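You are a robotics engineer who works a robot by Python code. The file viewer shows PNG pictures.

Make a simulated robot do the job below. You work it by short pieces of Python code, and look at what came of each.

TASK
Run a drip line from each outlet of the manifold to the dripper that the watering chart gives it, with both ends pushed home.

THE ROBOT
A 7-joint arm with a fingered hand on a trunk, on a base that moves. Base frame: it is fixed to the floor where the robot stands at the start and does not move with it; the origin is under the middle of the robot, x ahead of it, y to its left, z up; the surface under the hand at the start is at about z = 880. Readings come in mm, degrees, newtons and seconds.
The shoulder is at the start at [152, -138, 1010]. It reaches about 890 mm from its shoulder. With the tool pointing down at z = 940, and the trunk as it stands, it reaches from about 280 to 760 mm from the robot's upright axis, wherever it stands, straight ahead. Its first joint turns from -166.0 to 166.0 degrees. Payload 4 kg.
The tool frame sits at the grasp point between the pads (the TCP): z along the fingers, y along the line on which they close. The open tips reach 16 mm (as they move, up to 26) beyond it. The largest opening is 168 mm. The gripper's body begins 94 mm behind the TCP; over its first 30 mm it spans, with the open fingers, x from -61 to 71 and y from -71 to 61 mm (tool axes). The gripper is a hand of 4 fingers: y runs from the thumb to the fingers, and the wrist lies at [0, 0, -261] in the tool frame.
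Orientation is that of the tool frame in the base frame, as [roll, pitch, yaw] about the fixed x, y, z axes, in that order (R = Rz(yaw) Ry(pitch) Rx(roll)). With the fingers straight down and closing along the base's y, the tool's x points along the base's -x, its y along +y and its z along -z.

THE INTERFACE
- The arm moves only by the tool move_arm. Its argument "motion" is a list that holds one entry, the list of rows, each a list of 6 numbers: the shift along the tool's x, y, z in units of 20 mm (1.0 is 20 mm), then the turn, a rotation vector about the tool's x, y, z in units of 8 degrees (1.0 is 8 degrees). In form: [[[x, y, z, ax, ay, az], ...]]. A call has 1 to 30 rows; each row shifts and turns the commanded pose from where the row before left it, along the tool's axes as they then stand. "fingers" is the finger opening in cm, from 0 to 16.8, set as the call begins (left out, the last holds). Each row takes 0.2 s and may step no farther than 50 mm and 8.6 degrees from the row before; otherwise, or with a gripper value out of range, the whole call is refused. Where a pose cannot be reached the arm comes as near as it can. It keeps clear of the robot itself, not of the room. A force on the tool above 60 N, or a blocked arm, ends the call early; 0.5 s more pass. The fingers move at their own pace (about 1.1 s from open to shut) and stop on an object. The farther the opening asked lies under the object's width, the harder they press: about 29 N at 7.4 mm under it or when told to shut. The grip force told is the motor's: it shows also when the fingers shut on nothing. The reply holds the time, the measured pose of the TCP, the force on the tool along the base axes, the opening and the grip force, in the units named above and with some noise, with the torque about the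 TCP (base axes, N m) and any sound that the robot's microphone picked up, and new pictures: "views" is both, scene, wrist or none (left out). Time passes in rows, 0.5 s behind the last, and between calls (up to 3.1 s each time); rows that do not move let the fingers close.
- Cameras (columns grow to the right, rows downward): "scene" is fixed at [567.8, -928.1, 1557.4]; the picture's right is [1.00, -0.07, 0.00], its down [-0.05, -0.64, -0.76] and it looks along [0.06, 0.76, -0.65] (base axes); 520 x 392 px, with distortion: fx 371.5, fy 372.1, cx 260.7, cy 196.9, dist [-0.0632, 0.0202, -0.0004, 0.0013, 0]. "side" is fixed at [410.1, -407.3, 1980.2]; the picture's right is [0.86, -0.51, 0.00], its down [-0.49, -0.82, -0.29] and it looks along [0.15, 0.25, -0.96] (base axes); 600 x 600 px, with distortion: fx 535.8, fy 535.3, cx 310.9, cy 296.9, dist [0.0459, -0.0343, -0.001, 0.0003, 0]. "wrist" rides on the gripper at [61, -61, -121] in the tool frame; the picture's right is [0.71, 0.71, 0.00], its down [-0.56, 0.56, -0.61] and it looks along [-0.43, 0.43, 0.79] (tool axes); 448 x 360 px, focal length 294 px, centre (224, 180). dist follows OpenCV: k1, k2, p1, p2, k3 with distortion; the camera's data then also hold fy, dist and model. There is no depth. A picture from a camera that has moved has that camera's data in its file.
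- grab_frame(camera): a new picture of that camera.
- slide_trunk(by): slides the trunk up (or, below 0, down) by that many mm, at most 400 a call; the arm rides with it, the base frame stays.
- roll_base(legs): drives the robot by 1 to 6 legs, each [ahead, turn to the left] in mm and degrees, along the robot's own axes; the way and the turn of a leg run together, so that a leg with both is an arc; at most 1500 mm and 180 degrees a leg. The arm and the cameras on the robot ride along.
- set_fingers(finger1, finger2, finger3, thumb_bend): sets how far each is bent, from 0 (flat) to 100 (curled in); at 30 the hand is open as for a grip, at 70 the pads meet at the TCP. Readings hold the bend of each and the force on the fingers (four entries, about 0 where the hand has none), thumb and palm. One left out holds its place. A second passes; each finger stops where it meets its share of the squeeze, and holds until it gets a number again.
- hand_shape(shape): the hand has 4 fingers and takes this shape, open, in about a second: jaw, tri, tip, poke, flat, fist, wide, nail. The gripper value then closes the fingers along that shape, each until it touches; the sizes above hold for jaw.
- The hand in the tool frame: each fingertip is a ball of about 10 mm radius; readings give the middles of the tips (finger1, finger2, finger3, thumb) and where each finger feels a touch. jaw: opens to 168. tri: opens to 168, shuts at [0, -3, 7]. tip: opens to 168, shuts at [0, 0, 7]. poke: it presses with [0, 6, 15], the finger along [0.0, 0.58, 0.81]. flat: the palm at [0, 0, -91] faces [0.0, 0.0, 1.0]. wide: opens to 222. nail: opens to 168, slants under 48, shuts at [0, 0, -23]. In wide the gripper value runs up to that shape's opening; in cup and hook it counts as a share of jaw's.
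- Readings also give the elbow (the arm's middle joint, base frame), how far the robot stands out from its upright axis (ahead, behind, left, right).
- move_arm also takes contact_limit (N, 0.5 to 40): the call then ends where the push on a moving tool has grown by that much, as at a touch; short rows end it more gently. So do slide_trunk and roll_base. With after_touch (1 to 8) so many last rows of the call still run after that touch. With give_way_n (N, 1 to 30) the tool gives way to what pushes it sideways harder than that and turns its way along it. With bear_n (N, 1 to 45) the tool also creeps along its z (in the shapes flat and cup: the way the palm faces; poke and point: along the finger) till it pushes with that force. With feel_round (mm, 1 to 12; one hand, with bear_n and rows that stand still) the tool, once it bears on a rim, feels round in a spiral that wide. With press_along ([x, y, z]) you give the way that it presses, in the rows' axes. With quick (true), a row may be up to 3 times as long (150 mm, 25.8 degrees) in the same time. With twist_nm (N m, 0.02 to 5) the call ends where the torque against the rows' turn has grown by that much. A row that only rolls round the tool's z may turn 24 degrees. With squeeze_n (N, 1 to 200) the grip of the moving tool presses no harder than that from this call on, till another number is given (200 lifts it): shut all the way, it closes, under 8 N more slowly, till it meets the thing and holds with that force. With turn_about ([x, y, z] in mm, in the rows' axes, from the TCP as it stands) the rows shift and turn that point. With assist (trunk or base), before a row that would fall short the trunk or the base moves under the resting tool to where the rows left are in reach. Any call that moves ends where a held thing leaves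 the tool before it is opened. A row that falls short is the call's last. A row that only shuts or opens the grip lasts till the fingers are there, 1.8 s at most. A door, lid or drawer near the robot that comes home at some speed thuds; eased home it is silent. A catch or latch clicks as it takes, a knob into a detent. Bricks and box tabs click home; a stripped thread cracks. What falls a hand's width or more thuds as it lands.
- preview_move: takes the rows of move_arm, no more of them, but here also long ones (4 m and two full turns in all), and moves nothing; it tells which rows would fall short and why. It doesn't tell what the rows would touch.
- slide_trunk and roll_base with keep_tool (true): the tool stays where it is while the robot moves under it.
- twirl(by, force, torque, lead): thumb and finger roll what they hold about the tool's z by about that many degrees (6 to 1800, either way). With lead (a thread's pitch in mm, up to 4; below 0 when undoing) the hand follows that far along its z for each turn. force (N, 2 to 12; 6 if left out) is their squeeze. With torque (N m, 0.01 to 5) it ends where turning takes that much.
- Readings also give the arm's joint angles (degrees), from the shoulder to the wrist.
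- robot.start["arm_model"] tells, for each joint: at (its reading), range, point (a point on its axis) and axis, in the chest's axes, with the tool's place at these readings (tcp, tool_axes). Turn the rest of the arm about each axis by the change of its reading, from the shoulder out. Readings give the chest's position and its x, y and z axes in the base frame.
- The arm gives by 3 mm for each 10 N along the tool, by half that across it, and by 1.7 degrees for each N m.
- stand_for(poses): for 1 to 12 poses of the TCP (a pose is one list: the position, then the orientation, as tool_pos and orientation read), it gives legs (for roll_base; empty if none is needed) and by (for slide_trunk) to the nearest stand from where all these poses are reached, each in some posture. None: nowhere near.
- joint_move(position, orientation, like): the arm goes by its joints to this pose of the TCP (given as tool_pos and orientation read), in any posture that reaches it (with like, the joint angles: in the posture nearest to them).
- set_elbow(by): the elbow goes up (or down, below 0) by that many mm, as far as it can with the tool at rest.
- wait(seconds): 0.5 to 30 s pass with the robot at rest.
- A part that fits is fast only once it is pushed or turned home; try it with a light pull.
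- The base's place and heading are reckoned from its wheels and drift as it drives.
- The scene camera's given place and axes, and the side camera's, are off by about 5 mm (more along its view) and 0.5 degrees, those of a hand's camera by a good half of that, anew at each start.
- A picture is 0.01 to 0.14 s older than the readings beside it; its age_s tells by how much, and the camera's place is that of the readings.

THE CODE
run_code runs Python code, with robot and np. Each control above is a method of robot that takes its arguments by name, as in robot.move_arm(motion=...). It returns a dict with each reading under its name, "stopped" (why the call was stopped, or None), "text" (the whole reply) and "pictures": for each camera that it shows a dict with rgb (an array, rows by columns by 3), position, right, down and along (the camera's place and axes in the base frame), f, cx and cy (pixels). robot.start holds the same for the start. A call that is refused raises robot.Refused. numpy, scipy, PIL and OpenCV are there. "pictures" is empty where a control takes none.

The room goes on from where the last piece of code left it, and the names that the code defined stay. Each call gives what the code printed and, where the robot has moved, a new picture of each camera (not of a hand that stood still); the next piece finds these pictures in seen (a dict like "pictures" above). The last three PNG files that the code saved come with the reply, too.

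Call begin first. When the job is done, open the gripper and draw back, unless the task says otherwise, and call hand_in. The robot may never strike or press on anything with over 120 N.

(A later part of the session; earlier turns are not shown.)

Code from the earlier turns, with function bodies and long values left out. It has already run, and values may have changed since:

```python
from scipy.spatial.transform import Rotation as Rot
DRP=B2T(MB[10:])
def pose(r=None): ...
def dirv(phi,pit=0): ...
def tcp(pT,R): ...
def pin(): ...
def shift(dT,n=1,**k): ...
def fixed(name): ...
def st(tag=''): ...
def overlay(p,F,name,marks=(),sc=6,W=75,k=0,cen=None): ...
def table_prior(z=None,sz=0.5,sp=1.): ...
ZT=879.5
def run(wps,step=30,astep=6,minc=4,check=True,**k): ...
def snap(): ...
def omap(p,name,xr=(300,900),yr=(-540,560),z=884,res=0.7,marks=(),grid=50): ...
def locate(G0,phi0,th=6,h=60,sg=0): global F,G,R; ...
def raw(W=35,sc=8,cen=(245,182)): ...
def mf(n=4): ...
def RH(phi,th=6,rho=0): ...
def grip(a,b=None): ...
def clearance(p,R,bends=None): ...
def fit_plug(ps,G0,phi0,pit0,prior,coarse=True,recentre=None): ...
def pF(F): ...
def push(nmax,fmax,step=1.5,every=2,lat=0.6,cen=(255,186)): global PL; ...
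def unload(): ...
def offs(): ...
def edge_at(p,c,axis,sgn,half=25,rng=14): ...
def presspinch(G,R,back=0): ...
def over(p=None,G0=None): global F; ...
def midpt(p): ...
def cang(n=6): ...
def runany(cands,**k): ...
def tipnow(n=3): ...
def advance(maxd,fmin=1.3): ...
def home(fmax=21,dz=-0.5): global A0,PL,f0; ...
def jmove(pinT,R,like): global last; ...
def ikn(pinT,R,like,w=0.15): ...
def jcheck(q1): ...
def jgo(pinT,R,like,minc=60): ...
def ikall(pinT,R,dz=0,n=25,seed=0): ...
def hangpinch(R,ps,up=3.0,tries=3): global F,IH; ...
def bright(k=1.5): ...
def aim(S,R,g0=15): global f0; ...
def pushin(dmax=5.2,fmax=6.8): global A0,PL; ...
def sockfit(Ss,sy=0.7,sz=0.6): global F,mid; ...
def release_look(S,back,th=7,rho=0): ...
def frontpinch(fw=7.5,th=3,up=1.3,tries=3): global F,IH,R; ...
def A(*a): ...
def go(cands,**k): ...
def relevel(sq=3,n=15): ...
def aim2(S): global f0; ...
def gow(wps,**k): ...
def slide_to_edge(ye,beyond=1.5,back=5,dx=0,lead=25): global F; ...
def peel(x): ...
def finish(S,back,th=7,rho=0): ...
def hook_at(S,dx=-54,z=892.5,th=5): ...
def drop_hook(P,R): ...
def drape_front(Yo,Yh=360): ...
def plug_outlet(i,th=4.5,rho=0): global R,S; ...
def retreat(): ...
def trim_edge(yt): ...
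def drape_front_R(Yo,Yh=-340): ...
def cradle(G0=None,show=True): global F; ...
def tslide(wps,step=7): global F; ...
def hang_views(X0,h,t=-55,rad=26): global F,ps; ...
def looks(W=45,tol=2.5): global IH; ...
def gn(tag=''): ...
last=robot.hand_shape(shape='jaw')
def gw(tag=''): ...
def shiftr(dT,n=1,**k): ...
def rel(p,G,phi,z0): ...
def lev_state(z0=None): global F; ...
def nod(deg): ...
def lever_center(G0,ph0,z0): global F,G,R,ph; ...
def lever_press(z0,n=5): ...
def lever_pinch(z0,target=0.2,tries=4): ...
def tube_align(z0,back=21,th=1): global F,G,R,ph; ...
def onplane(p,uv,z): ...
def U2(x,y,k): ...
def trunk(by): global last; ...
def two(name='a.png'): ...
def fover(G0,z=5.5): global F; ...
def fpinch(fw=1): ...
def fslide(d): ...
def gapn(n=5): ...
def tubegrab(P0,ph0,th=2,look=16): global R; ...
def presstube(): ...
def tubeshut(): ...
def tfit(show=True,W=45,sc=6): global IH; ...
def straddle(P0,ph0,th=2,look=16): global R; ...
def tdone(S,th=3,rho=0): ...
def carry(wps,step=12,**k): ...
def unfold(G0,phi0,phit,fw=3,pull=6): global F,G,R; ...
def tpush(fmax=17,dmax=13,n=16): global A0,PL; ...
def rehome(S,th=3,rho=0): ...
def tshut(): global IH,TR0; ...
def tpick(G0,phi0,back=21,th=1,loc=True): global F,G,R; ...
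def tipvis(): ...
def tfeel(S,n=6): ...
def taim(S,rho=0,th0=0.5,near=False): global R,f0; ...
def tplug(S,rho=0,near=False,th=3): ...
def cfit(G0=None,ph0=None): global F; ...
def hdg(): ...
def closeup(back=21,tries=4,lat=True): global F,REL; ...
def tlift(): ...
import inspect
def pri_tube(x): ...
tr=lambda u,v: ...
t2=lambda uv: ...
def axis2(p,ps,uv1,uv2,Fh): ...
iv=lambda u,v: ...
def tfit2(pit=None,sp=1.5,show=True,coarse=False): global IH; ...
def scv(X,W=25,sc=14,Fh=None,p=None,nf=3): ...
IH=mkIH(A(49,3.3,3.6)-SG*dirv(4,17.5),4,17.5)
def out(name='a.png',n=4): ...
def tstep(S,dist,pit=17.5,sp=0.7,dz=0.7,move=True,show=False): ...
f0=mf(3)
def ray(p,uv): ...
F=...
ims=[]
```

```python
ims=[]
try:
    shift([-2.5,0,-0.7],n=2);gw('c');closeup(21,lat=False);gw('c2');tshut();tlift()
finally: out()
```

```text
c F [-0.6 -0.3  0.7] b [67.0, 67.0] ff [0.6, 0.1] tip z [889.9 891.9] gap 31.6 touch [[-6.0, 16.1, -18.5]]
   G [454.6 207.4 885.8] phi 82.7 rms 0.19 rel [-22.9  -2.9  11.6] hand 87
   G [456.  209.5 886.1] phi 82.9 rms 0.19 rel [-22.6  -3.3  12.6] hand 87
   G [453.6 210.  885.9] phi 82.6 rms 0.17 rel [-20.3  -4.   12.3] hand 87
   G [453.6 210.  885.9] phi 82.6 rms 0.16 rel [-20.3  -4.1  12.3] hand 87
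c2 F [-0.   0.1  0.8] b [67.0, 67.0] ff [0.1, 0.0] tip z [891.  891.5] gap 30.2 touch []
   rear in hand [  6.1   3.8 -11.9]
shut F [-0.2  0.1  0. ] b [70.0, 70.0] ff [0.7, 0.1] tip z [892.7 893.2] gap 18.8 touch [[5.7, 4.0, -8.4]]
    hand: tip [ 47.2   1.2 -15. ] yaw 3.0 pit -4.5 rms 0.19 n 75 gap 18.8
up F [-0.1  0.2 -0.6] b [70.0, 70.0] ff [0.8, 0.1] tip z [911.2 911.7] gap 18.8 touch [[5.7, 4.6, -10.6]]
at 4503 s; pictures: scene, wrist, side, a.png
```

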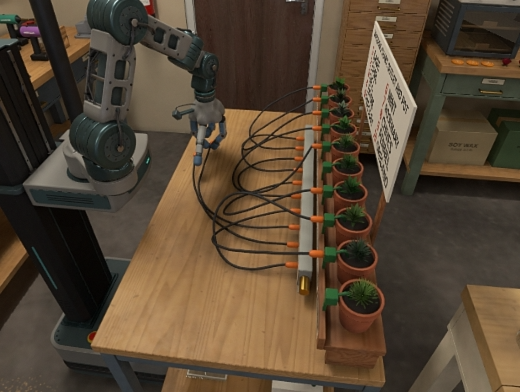

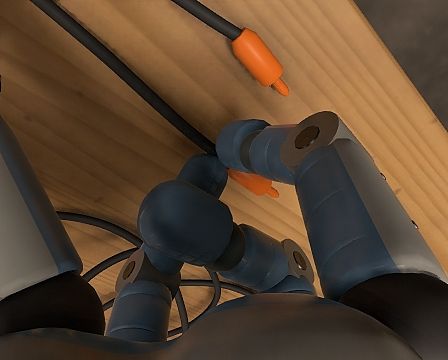

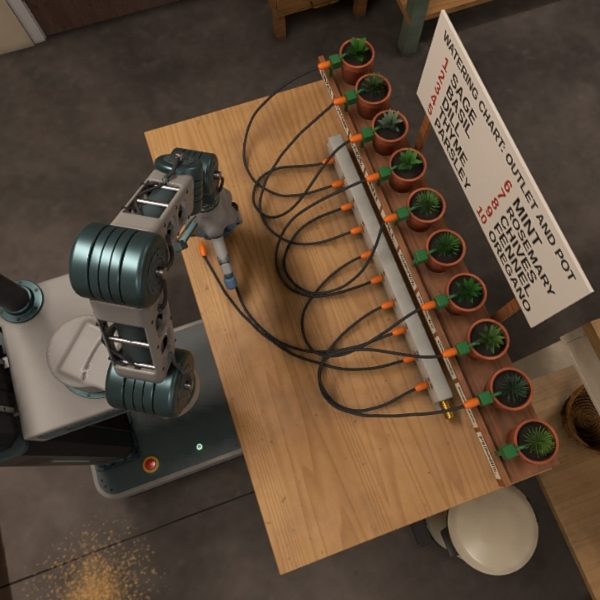

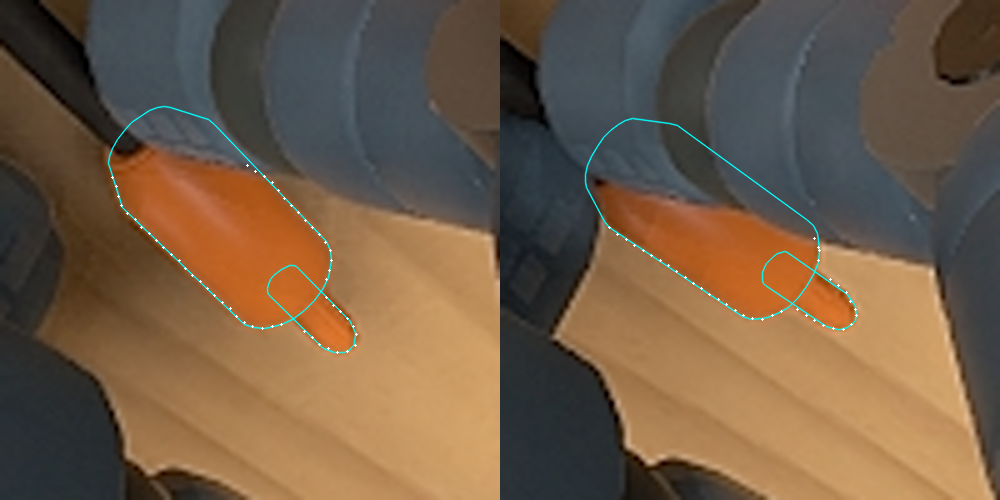

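```python
ims=[]
try:
    carry([(A(465,160,975),RH(78,2)),(A(495,95,1045),RH(55,2)),(A(560,25,1080),RH(28,3)),(A(640,-25,1075),RH(6,3)),(A(700,-38,1055),RH(-2,3))])
    tfit2(None)
finally: out();omap(fixed('side'),'b.png',(340,860),(-480,320),res=0.6)
```

```text
[466. 162. 975.] F [ 0.7  0.7 -0.2] b 70.0 70.0 18.8 [46, -101, 6, 115, -2, 56, -21]
   [ 494.   94. 1045.] F [-0.1 -0.8  0.1] b 70.0 70.0 18.8 [50, -94, -3, 111, -2, 70, -10]
   [ 561.   26. 1080.] F [-0.3  0.4  0.4] b 70.0 70.0 18.8 [53, -81, 0, 101, 1, 76, 0]
   [ 640.  -25. 1075.] F [-0.7  0.7 -0.4] b 70.0 70.0 18.8 [53, -70, 12, 87, 3, 78, 8]
   [ 701.  -39. 1058.] F [ 0.7  0.9 -0.1] b 70.0 70.0 18.8 [48, -60, 22, 76, 3, 78, 11]
    hand: tip [ 47.8   0.8 -15.4] rear [  7.   -0.7 -11.7] yaw 2.2 pit -5.2 rms 0.29 n 72 gap 18.8
at 4513 s; pictures: scene, wrist, side, a.png, b.png
```

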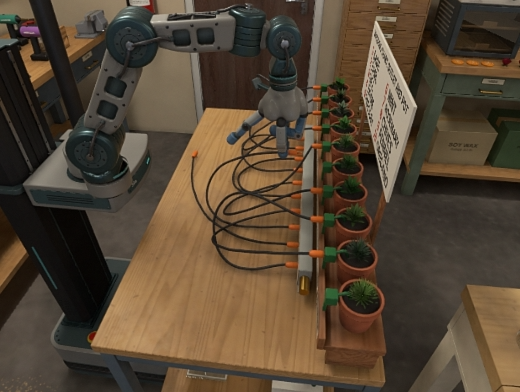

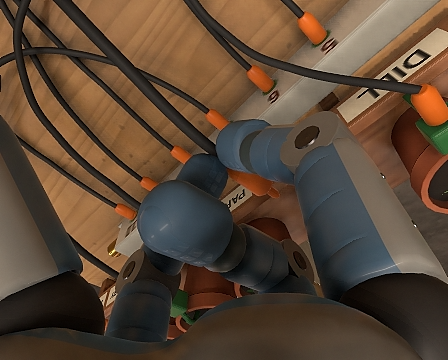

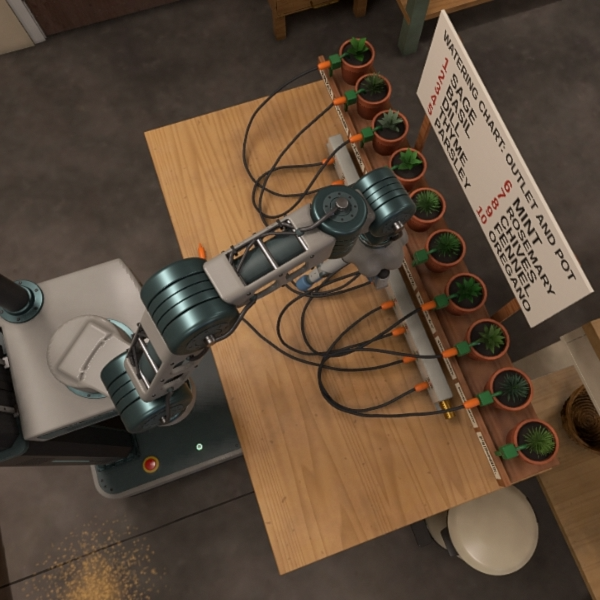

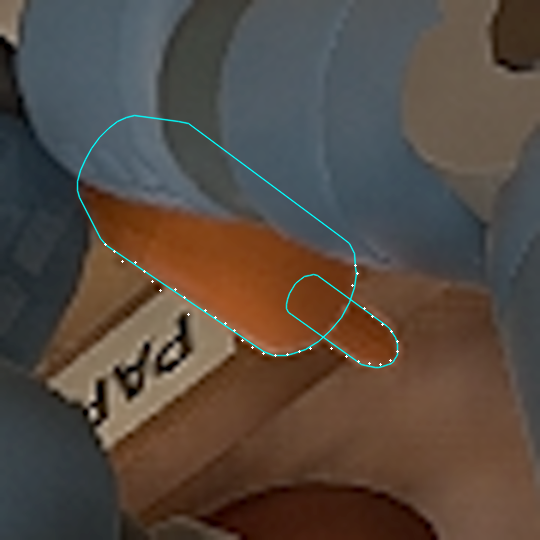

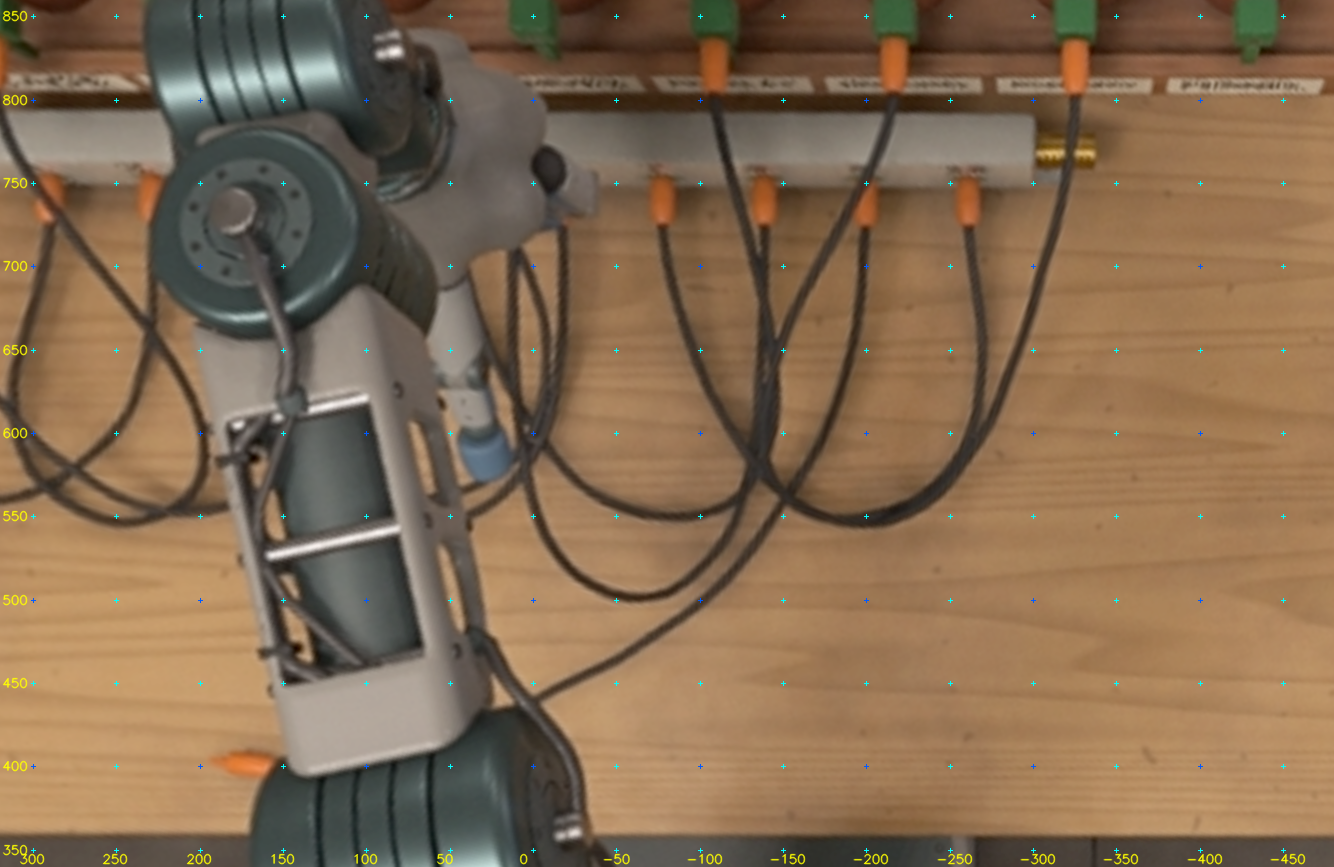

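```python
ims=[];tfit_c=tfit
def tfit_e(show=True,W=45,sc=6): return tfit2(None,show=show)
S=DRP[5]+[3,-0.6,-1.6]
try:
    tfit=tfit_e;tplug(S)
finally: tfit=tfit_c
```

```text
hand: tip [ 47.1   1.4 -14. ] rear [  6.2  -1.1 -11.7] yaw 3.5 pit -3.3 rms 0.29 n 73 gap 18.8
   tip-socket [-6.2  0.9  0.7] yaw 1.5 pit 2.4 S-model [0.  0.1 1.2] score 29
   tip-socket [-5.   1.5  1.5] yaw 1.6 pit 2.5 S-model [ 0.  -1.  -0.5] score 30
   tip-socket [-2.7  0.1  0.4] yaw 1.7 pit 2.4 S-model [ 0.  -0.7 -0.9] score 30
   0 tip-S [-0.  -1.9 -1.4] F [ 0.4 -0.   0.1] [0.8, 0.3] 18.8
   1 tip-S [ 1.9 -1.  -0.7] F [ 0.4  0.1 -0. ] [0.8, 0.2] 18.8
   2 tip-S [ 2.6 -1.1  1.3] F [-1.3  0.2 -0.1] [1.2, 0.4] 18.8
   3 tip-S [ 3.7 -2.5 -2.2] F [-2.3 -0.1 -0.1] [1.7, 0.3] 18.8
   tip g/r [0.4 0.5 0.4] [41. 56. 62.]
   test push [-3.6 -0.   0.2] [3.3 0.2 0.5]
  in [ 0.5 -0.  -0.5] F [-5.2  0.2  0.1] 18.8 [2.0, 0.7]
  in [ 0.9  0.6 -0.4] F [-8.2  0.1  0.2] 18.8 [2.8, 1.1]
  in [ 1.7  1.3 -0.1] F [-10.    0.1   0.2] 18.8 [2.9, 1.5]
  in [ 1.9  1.1 -0.1] F [-10.7   0.6   0.1] 18.8 [3.4, 1.6]
  in [ 3.   1.1 -0.1] F [-12.5   0.3   0.3] 18.8 [3.9, 2.0]
  in [1.9 0.4 0.2] F [-14.9   0.8   0.6] 18.8 [5.1, 2.3]
  in [2.3 0.1 0.5] F [-16.3   1.5   0.8] 18.8 [6.3, 2.6]
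  in [ 3.7 -0.8  1.8] F [-19.3   1.6   1. ] 18.6 [7.6, 3.4]
no snap yet
Traceback (most recent call last):
  File "code399", line 5, in <module>
    tfit=tfit_e;tplug(S)
                ~~~~~^^^
  File "code342", line 34, in tplug
    if not ok and (PL[0]-A0)[0]<4: raise RuntimeError('hardly went in')
                                   ^^^^^^^^^^^^^^^^^^^^^^^^^^^^^^^^^^^^
RuntimeError: hardly went in
at 4546 s; pictures: scene, wrist, side, a.png
```

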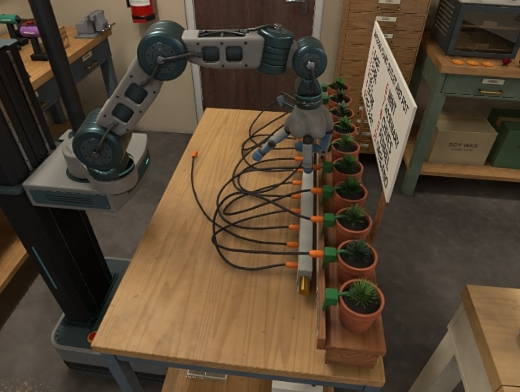

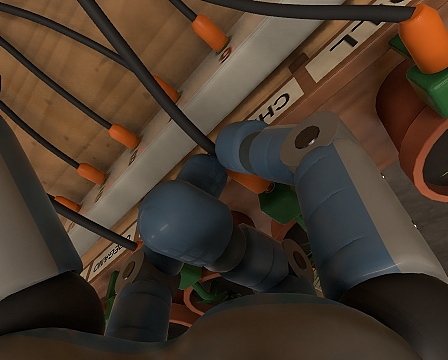

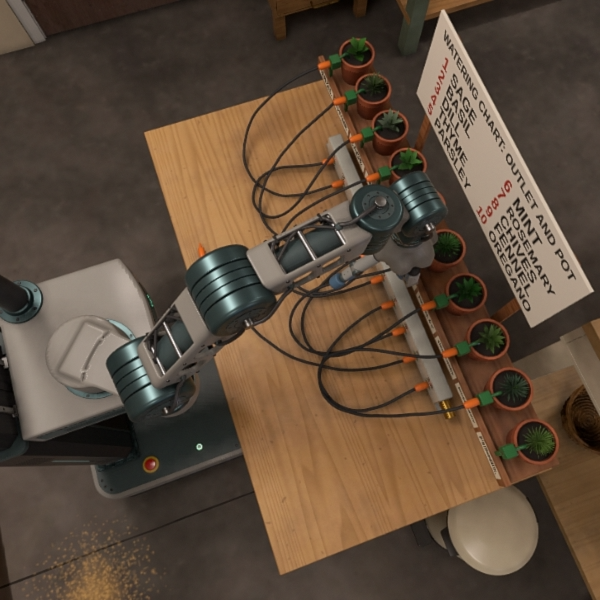

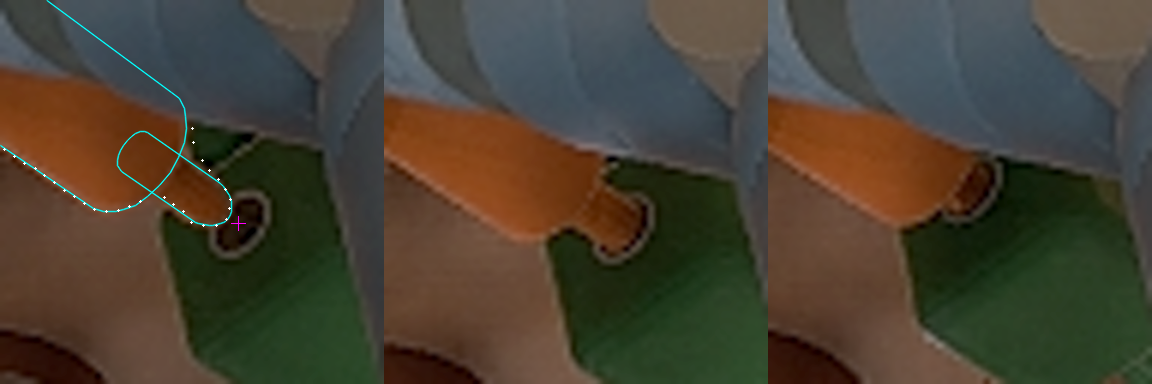

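```python
ims=[];st();print(last['finger forces'],last.get('touch'))
shift([-7,0,0],n=4);print(mf(3)-f0,pin());gw('eased')
p=raw(40,9,(262,186));scv(S,W=24,sc=14,nf=5);out()
```

```text
pin [ 764.1  -42.3 1021.6] F [-19.9   1.6   0.9] bend [70.0, 100.0, 70.0, 0.0] ff [7.5, 0.0, 3.6, 0.1, 0.1, 0.0] j [42, -51, 33, 67, 3, 75, 8] chest 1104.7  
[7.5, 0.0, 3.6, 0.1, 0.1, 0.0] [[4.2, 2.5, 9.6], None, [-3.6, 3.7, 9.4], None]
[-7.2  1.   1.9] [ 763.7  -41.6 1020.2]
eased F [-7.4  1.1  1.8] b [70.0, 70.0] ff [4.2, 1.8] tip z [1021.4 1021.5] gap 19.2 touch [[3.5, 3.6, -9.1], [3.7, -4.6, -9.6]]
at 4548 s; pictures: scene, wrist, side, a.png
```

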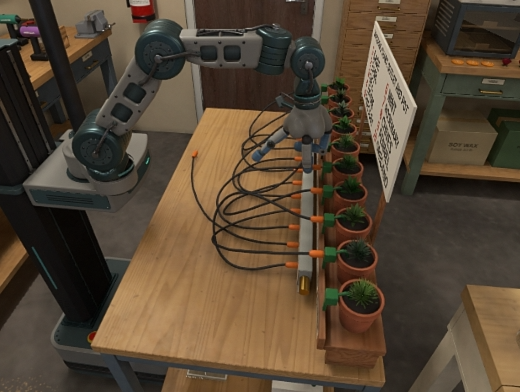

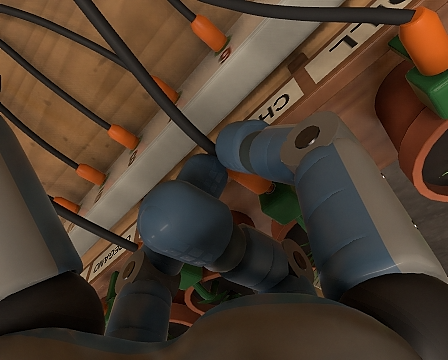

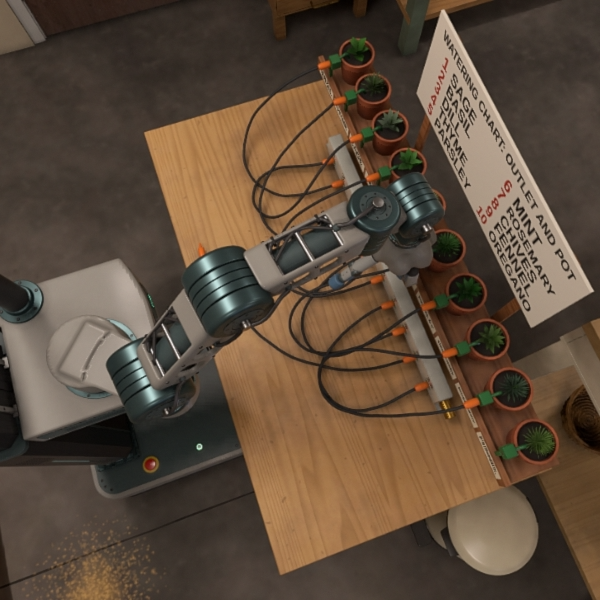

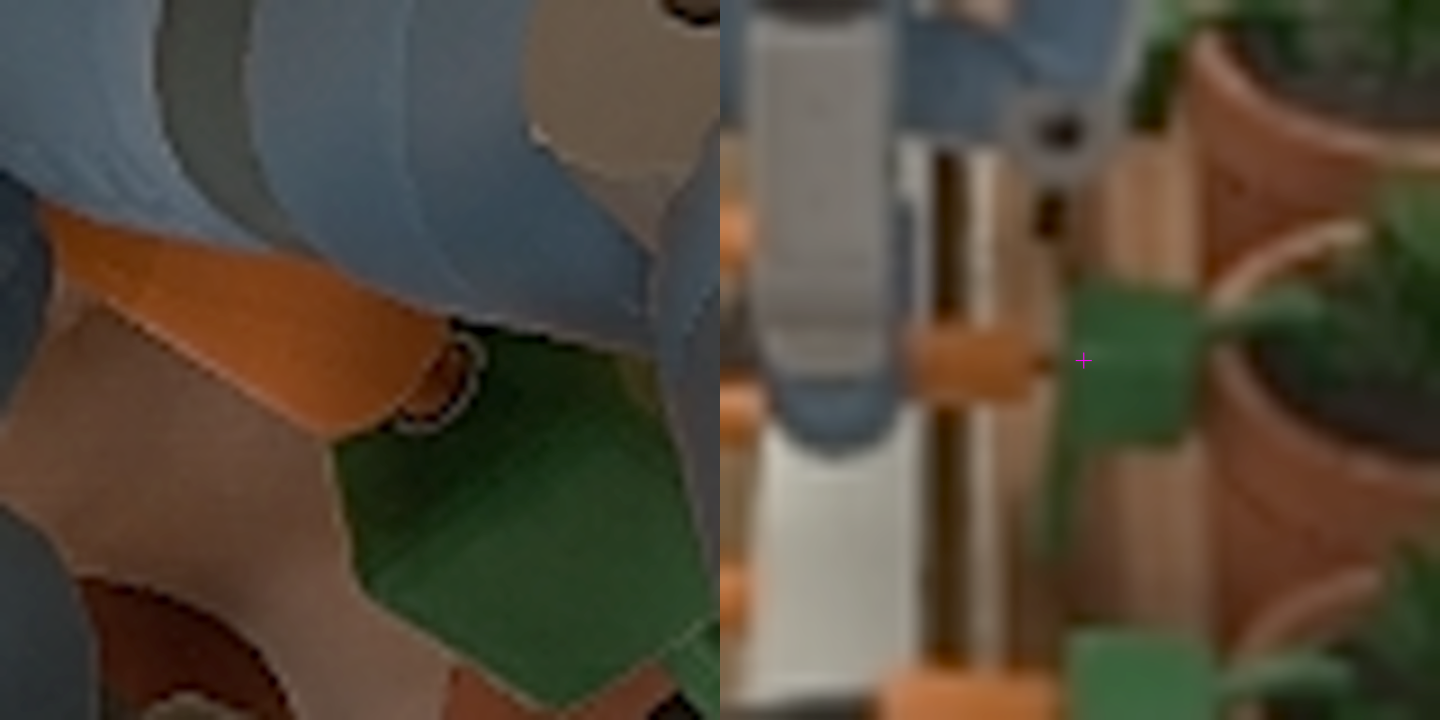

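```python
ims=[]
shift([-2,0,0],n=2);print(mf(3)-f0,pin())
shift([0,1,2],n=3);print(mf(3)-f0,pin());gw('moved')
p=raw(40,9,(262,186));scv(S,W=24,sc=14,nf=5)
ok=tpush(fmax=13,dmax=8);print(ok);scv(S,W=24,sc=14,nf=5);out()
```

```text
[-4.3  1.   2. ] [ 763.3  -41.5 1020. ]
[-3.7  0.9  0.2] [ 763.2  -40.7 1021.3]
moved F [-3.9  1.1  0. ] b [70.0, 70.0] ff [2.4, 1.0] tip z [1022.5 1022.6] gap 19.2 touch [[3.9, 4.1, -9.7], [4.8, -3.9, -9.2]]
  in [0.3 0.1 0.1] F [-5.6  0.6  0.6] 17.3 [3.2, 1.7]
  in [-0.3 -0.9  0.9] F [-8.2  0.4  0.6] 17.3 [3.5, 2.3]
  in [ 1.6 -0.6  1.8] F [-11.4  -0.1   0.5] 17.3 [3.8, 3.3]
  in [ 0.8 -0.7  0.1] F [-12.2   0.2   1.1] 17.3 [4.7, 3.9]
  in [ 1.5 -0.9  0.1] F [-15.    0.5   1.8] 17.3 [6.2, 4.7]
False
at 4561 s; pictures: scene, wrist, side, a.png
```

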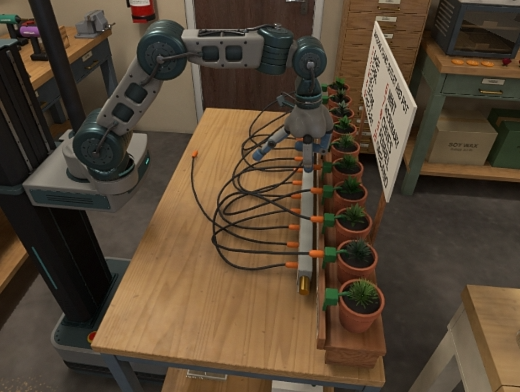

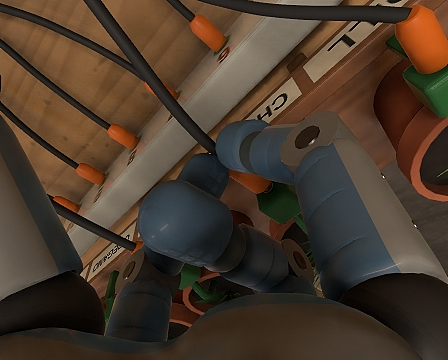

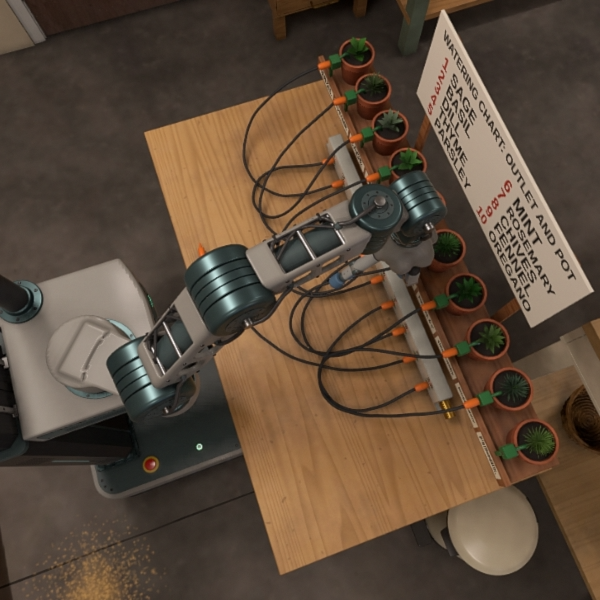

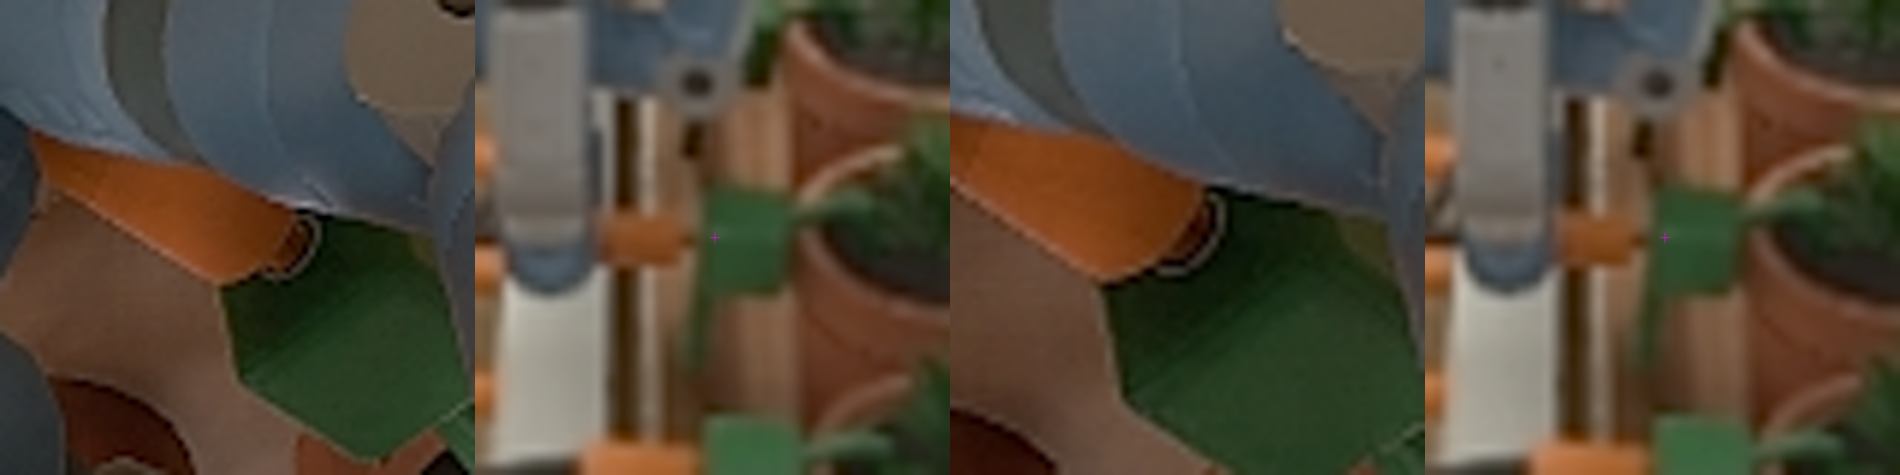

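```python
ims=[]
tdone(S,3,0);scv(S,W=24,sc=14,nf=5);out()
```

```text
G [ 781.5  -40.  1019.3] phi -0.5 pit 0.3 rms 0.22 n 101
G-mid [ 23.2  -0.6 -12.5]
G-S [-19.2  -0.7   0.1]
at 4566 s; pictures: scene, wrist, side, a.png
```

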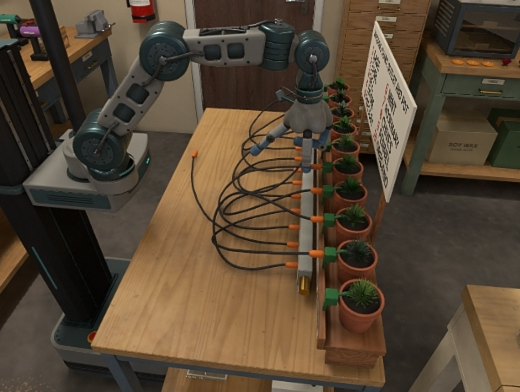

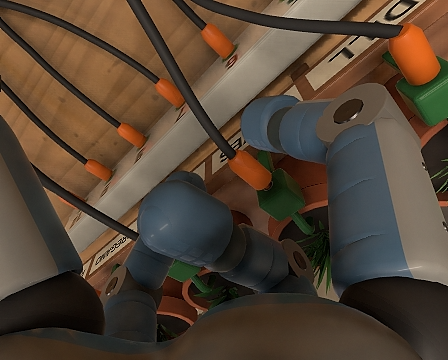

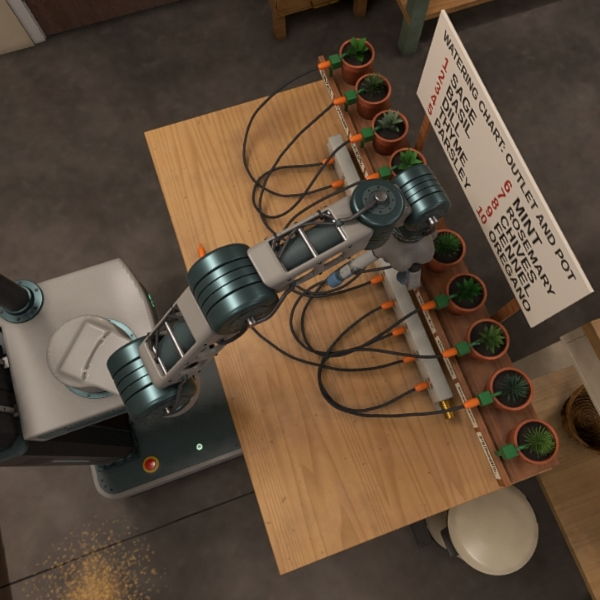

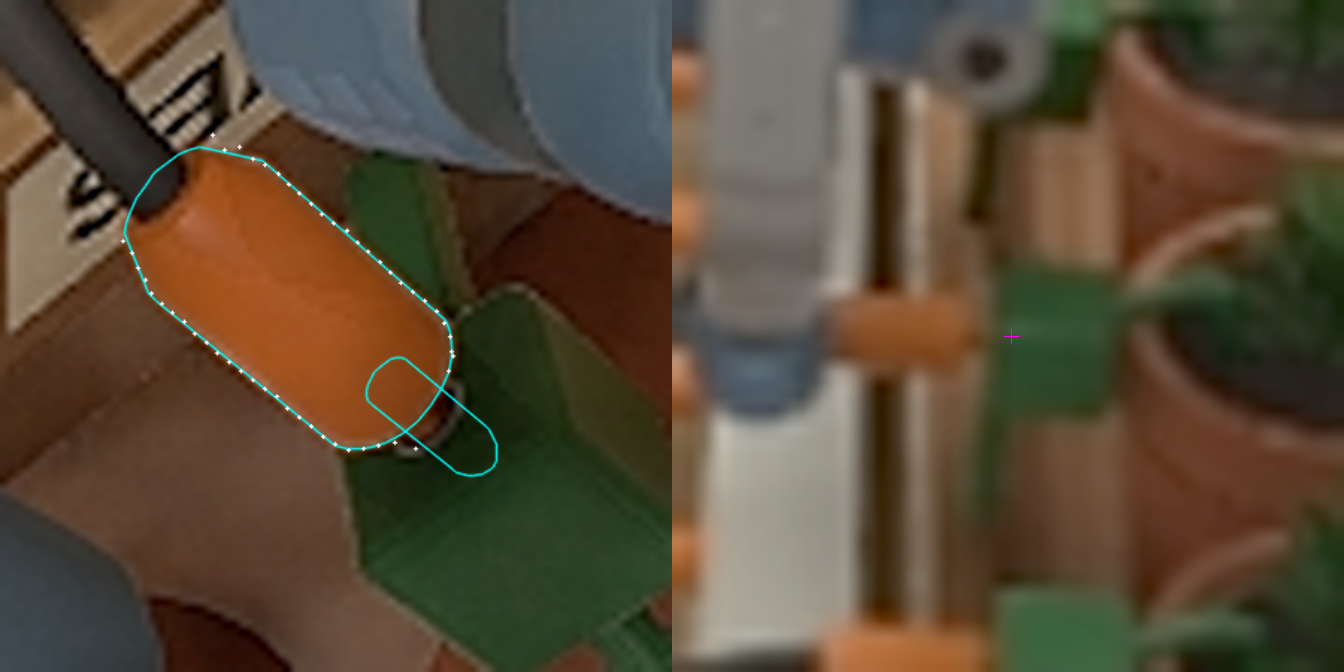

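```python
ims=[]
try: ok=rehome(S,3,0);scv(S,W=24,sc=14,nf=5)
finally: out()
```

```text
T pin [ 761.8  -39.6 1018.4] F [-0.1  0.2  0. ] b [69.0, 70.0] ff [0.9, 0.8] tips [11.4 -6.2] [-11.6  -5.5] gap 23.0 touch [[5.4, 5.7, -7.4], [5.0, -3.9, -7.2]] 
   0 [ 0.3 -0.4 -0.1] F [-1.9 -0.1  0.3] 23.0
   1 [ 2.1 -1.   0.6] F [-5.7 -0.2  0.4] 23.0
   2 [ 1.9 -0.1 -0.8] F [-10.3  -0.3  -0. ] 23.0
   3 [ 5.1  0.2 -0. ] F [-7.6 -0.7 -0.4] 23.0
   >> heard: snap
   4 [6.2 1.4 0.9] F [-8.6 -0.8  0.2] 23.0
   5 [7.3 0.2 0.7] F [-11.8   0.2   0.5] 23.0
   6 [ 7.3 -1.6 -0.7] F [-16.3   0.4   1.3] 23.8
unloaded [-0.7 -0.9  1.6]
SNAPPED
G [ 786.   -39.5 1019.1] phi -0.2 pit -0.0 rms 0.14 n 97
G-mid [ 26.1   0.9 -11.4]
G-S [-14.8  -0.2  -0.1]
at 4592 s; pictures: scene, wrist, side, a.png
```

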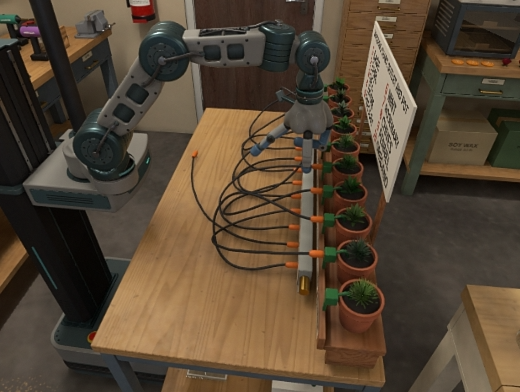

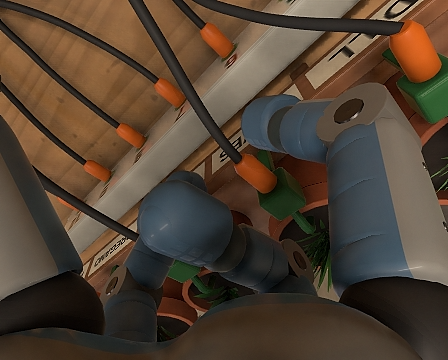

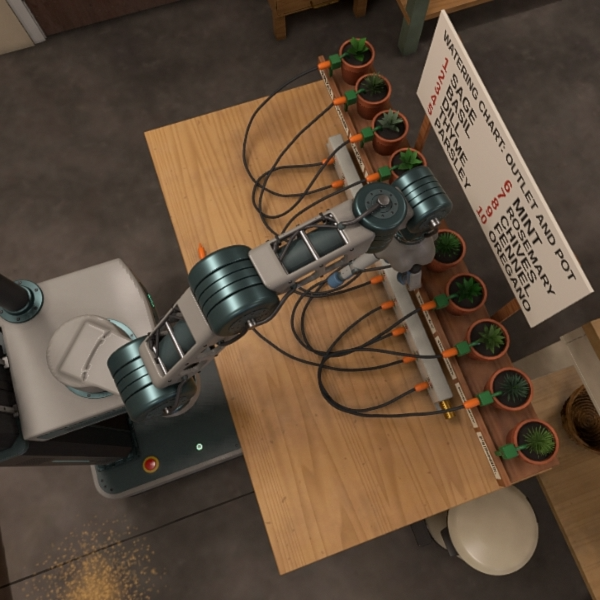

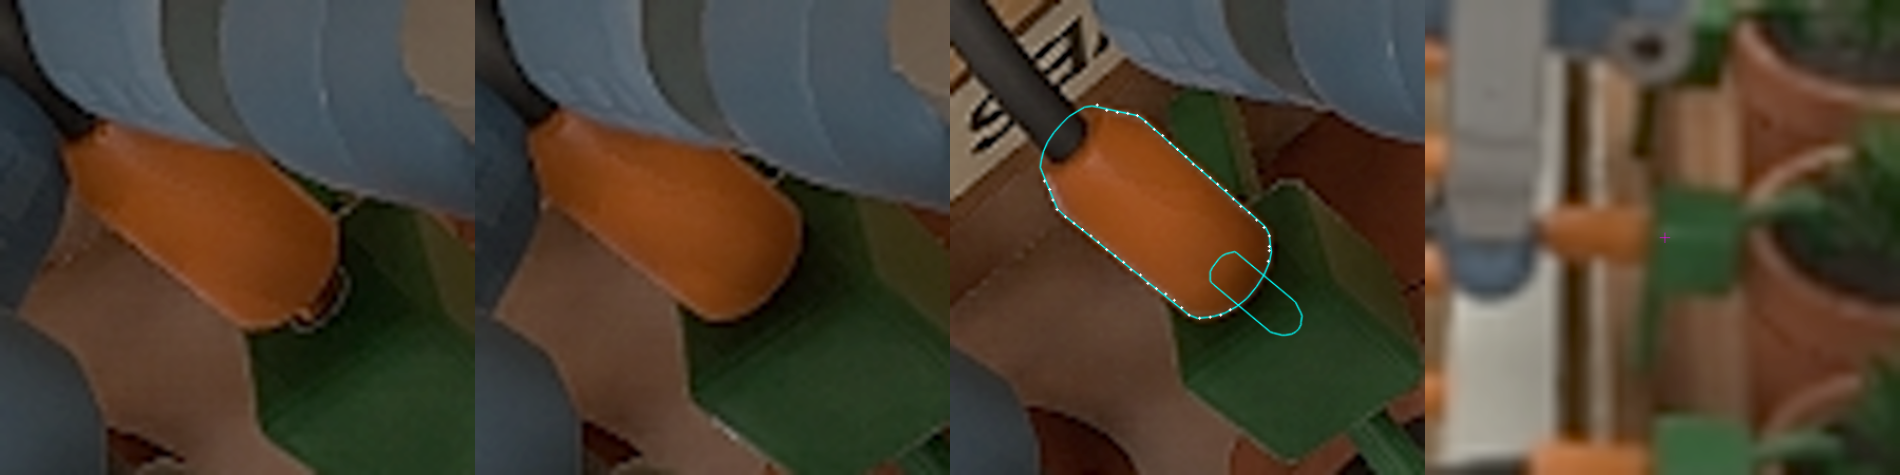

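```python
ims=[]
shift([-20,0,40],n=5,contact_limit=3);go([(A(680,-20,1110),RH(5,4))]);st()
S=DRP[9]+[3,-0.6,-1.6];IH0=dict(IH)
for th in (4,7,10,14):
    row=[]
    for rho in (-30,-20,-12):
        R_=RH(-3,th,rho);P_=S+[-33,0,1]
        s_=ikall(P_,R_,dz=0,n=6);row.append((rho,s_[:1],clearance(tcp(P_,R_),R_,[70,100,70,0])[:2]))
    print(th,row)
```

```text
pin [ 681.2  -17.9 1108.5] F [ 0.1  0.7 -0.1] bend [62.0, 100.0, 62.0, 0.0] ff [0.1, 0.1, 0.1, 0.1, 0.0, 0.0] j [44, -60, 15, 77, 9, 84, 3] chest 1105.3  
4 [(-30, [], (18.5, 'f1')), (-20, [], (18.5, 'f1')), (-12, [], (18.5, 'f1'))]
7 [(-30, [(41, [14, 10, 46, 55, 43, 52, -64])], (18.5, 'f1')), (-20, [(36, [25, 0, 53, 38, 48, 69, -71])], (18.5, 'f1')), (-12, [], (18.5, 'f1'))]
10 [(-30, [(50, [12, 15, 41, 64, 34, 48, -58])], (18.5, 'f1')), (-20, [(54, [25, 2, 43, 56, 28, 61, -54])], (18.5, 'f1')), (-12, [(44, [31, 0, 47, 46, 18, 71, -47])], (18.5, 'f1'))]
14 [(-30, [(57, [14, 15, 35, 73, 27, 41, -52])], (18.5, 'f1')), (-20, [(62, [27, 2, 37, 67, 19, 53, -46])], (18.5, 'f1')), (-12, [(52, [33, 0, 40, 58, 7, 63, -38])], (18.5, 'f1'))]
at 4596 s; pictures: scene, wrist, side
```

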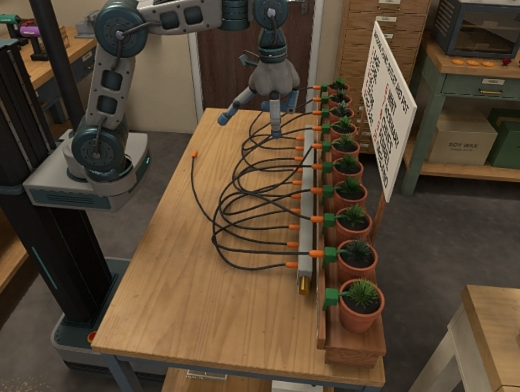

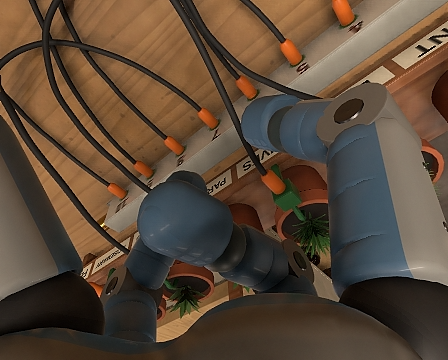

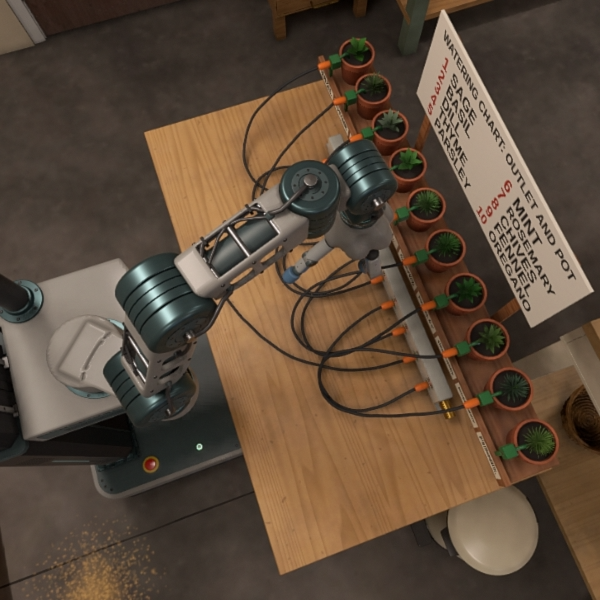

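```python
ims=[]
try:
    go([(A(580,40,1100),RH(35,3)),(A(480,130,1040),RH(70,2)),(A(420,168,980),RH(88,3))]);st()
    grip(58);locate(A(410,172),88,th=3,h=55);st();p=snap();omap(p,'b.png',(360,480),(90,240),z=886.5,res=0.25,grid=20)
finally: out()
```

```text
pin [419.4 165.7 981.4] F [-1.2 -0.8 -0.3] bend [62.0, 100.0, 62.0, 0.0] ff [0.0, 0.1, 0.1, 0.1, 0.0, 0.1] j [46, -108, 2, 119, -2, 57, -24] chest 1105.6  
G [408.8 166.5 884. ] phi 83.4 pit -1.0 rms 0.34 n 123
G [408.7 165.2 885.7] phi 84.0 pit -1.3 rms 0.22 n 108
 pin [407.8 166.2 907. ] F [-0.2  0.1 -0. ] bend [64.0, 100.0, 64.0, 0.0] ff [0.1, 0.0, 0.0, 0.0, 0.0, 0.1] j [46, -110, 9, 127, -1, 41, -18] chest 1105.6
at 4604 s; pictures: scene, wrist, side, b.png, a.png
```

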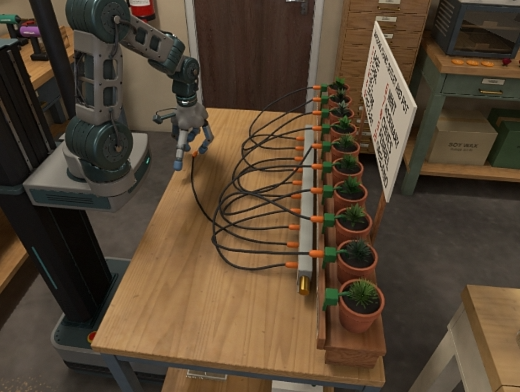

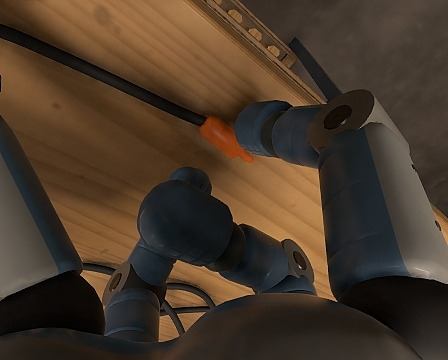

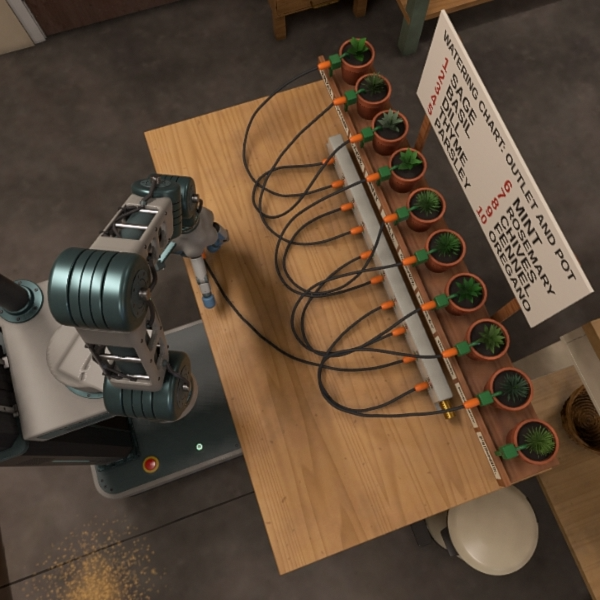

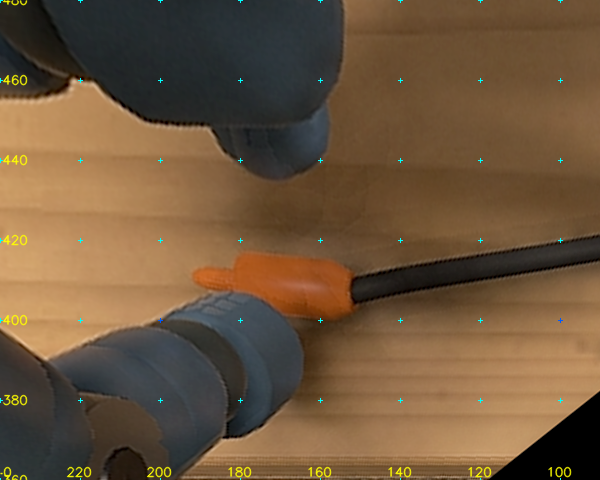

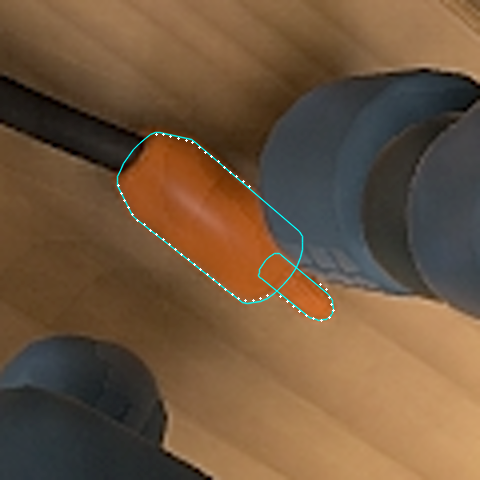

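```python
ims=[]
try: tpick(None,None,th=3,loc=False)
finally: out()
```

```text
G [408.1 165.6 886.4] phi 83.5 pit -0.1 rms 0.16 n 96
G [406.6 165.2 886.3] phi 83.4 pit -0.1 rms 0.19 n 95
[[ -20.7   19.3   22.1]
 [ -47.    -2.    82. ]
 [ -21.4  -24.7   23.2]
 [-147.7   -2.3   38.4]]
down F [0.1 0.1 0.3] b [67.0, 67.0] ff [0.4, 0.0] tip z [890.7 890.4] gap 30.9 touch [[-6.3, 17.0, -17.9]]
   G [408.3 165.8 886.1] phi 84.0 rms 0.23 rel [-20.8   1.5  11. ] hand 83
   G [407.8 166.2 886.5] phi 84.4 rms 0.19 rel [-22.4  -0.5  13.4] hand 83
   G [405.9 163.  886.3] phi 86.2 rms 0.18 rel [-17.7  -2.9   9.9] hand 83
   G [404.8 165.3 886.6] phi 87.1 rms 0.14 rel [-23.2  -4.2  12.4] hand 83
   rear in hand [  8.3   4.  -12.9]
STOPPED: stopped in row 1: the held thing left the tool; the commanded pose is now the measured one
shut F [ 0.2  0.  -0. ] b [70.0, 70.0] ff [0.2, 0.0] tip z [890.7 891.1] gap 20.2 touch []
    hand: tip [ 49.4   8.8 -14. ] yaw 12.7 pit -1.8 rms 0.21 n 82 gap 20.2
up F [ 0.  -0.7  0.2] b [70.0, 70.0] ff [0.0, 0.0] tip z [911.8 912.2] gap 20.2 touch []
at 4624 s; pictures: scene, wrist, side, a.png
```

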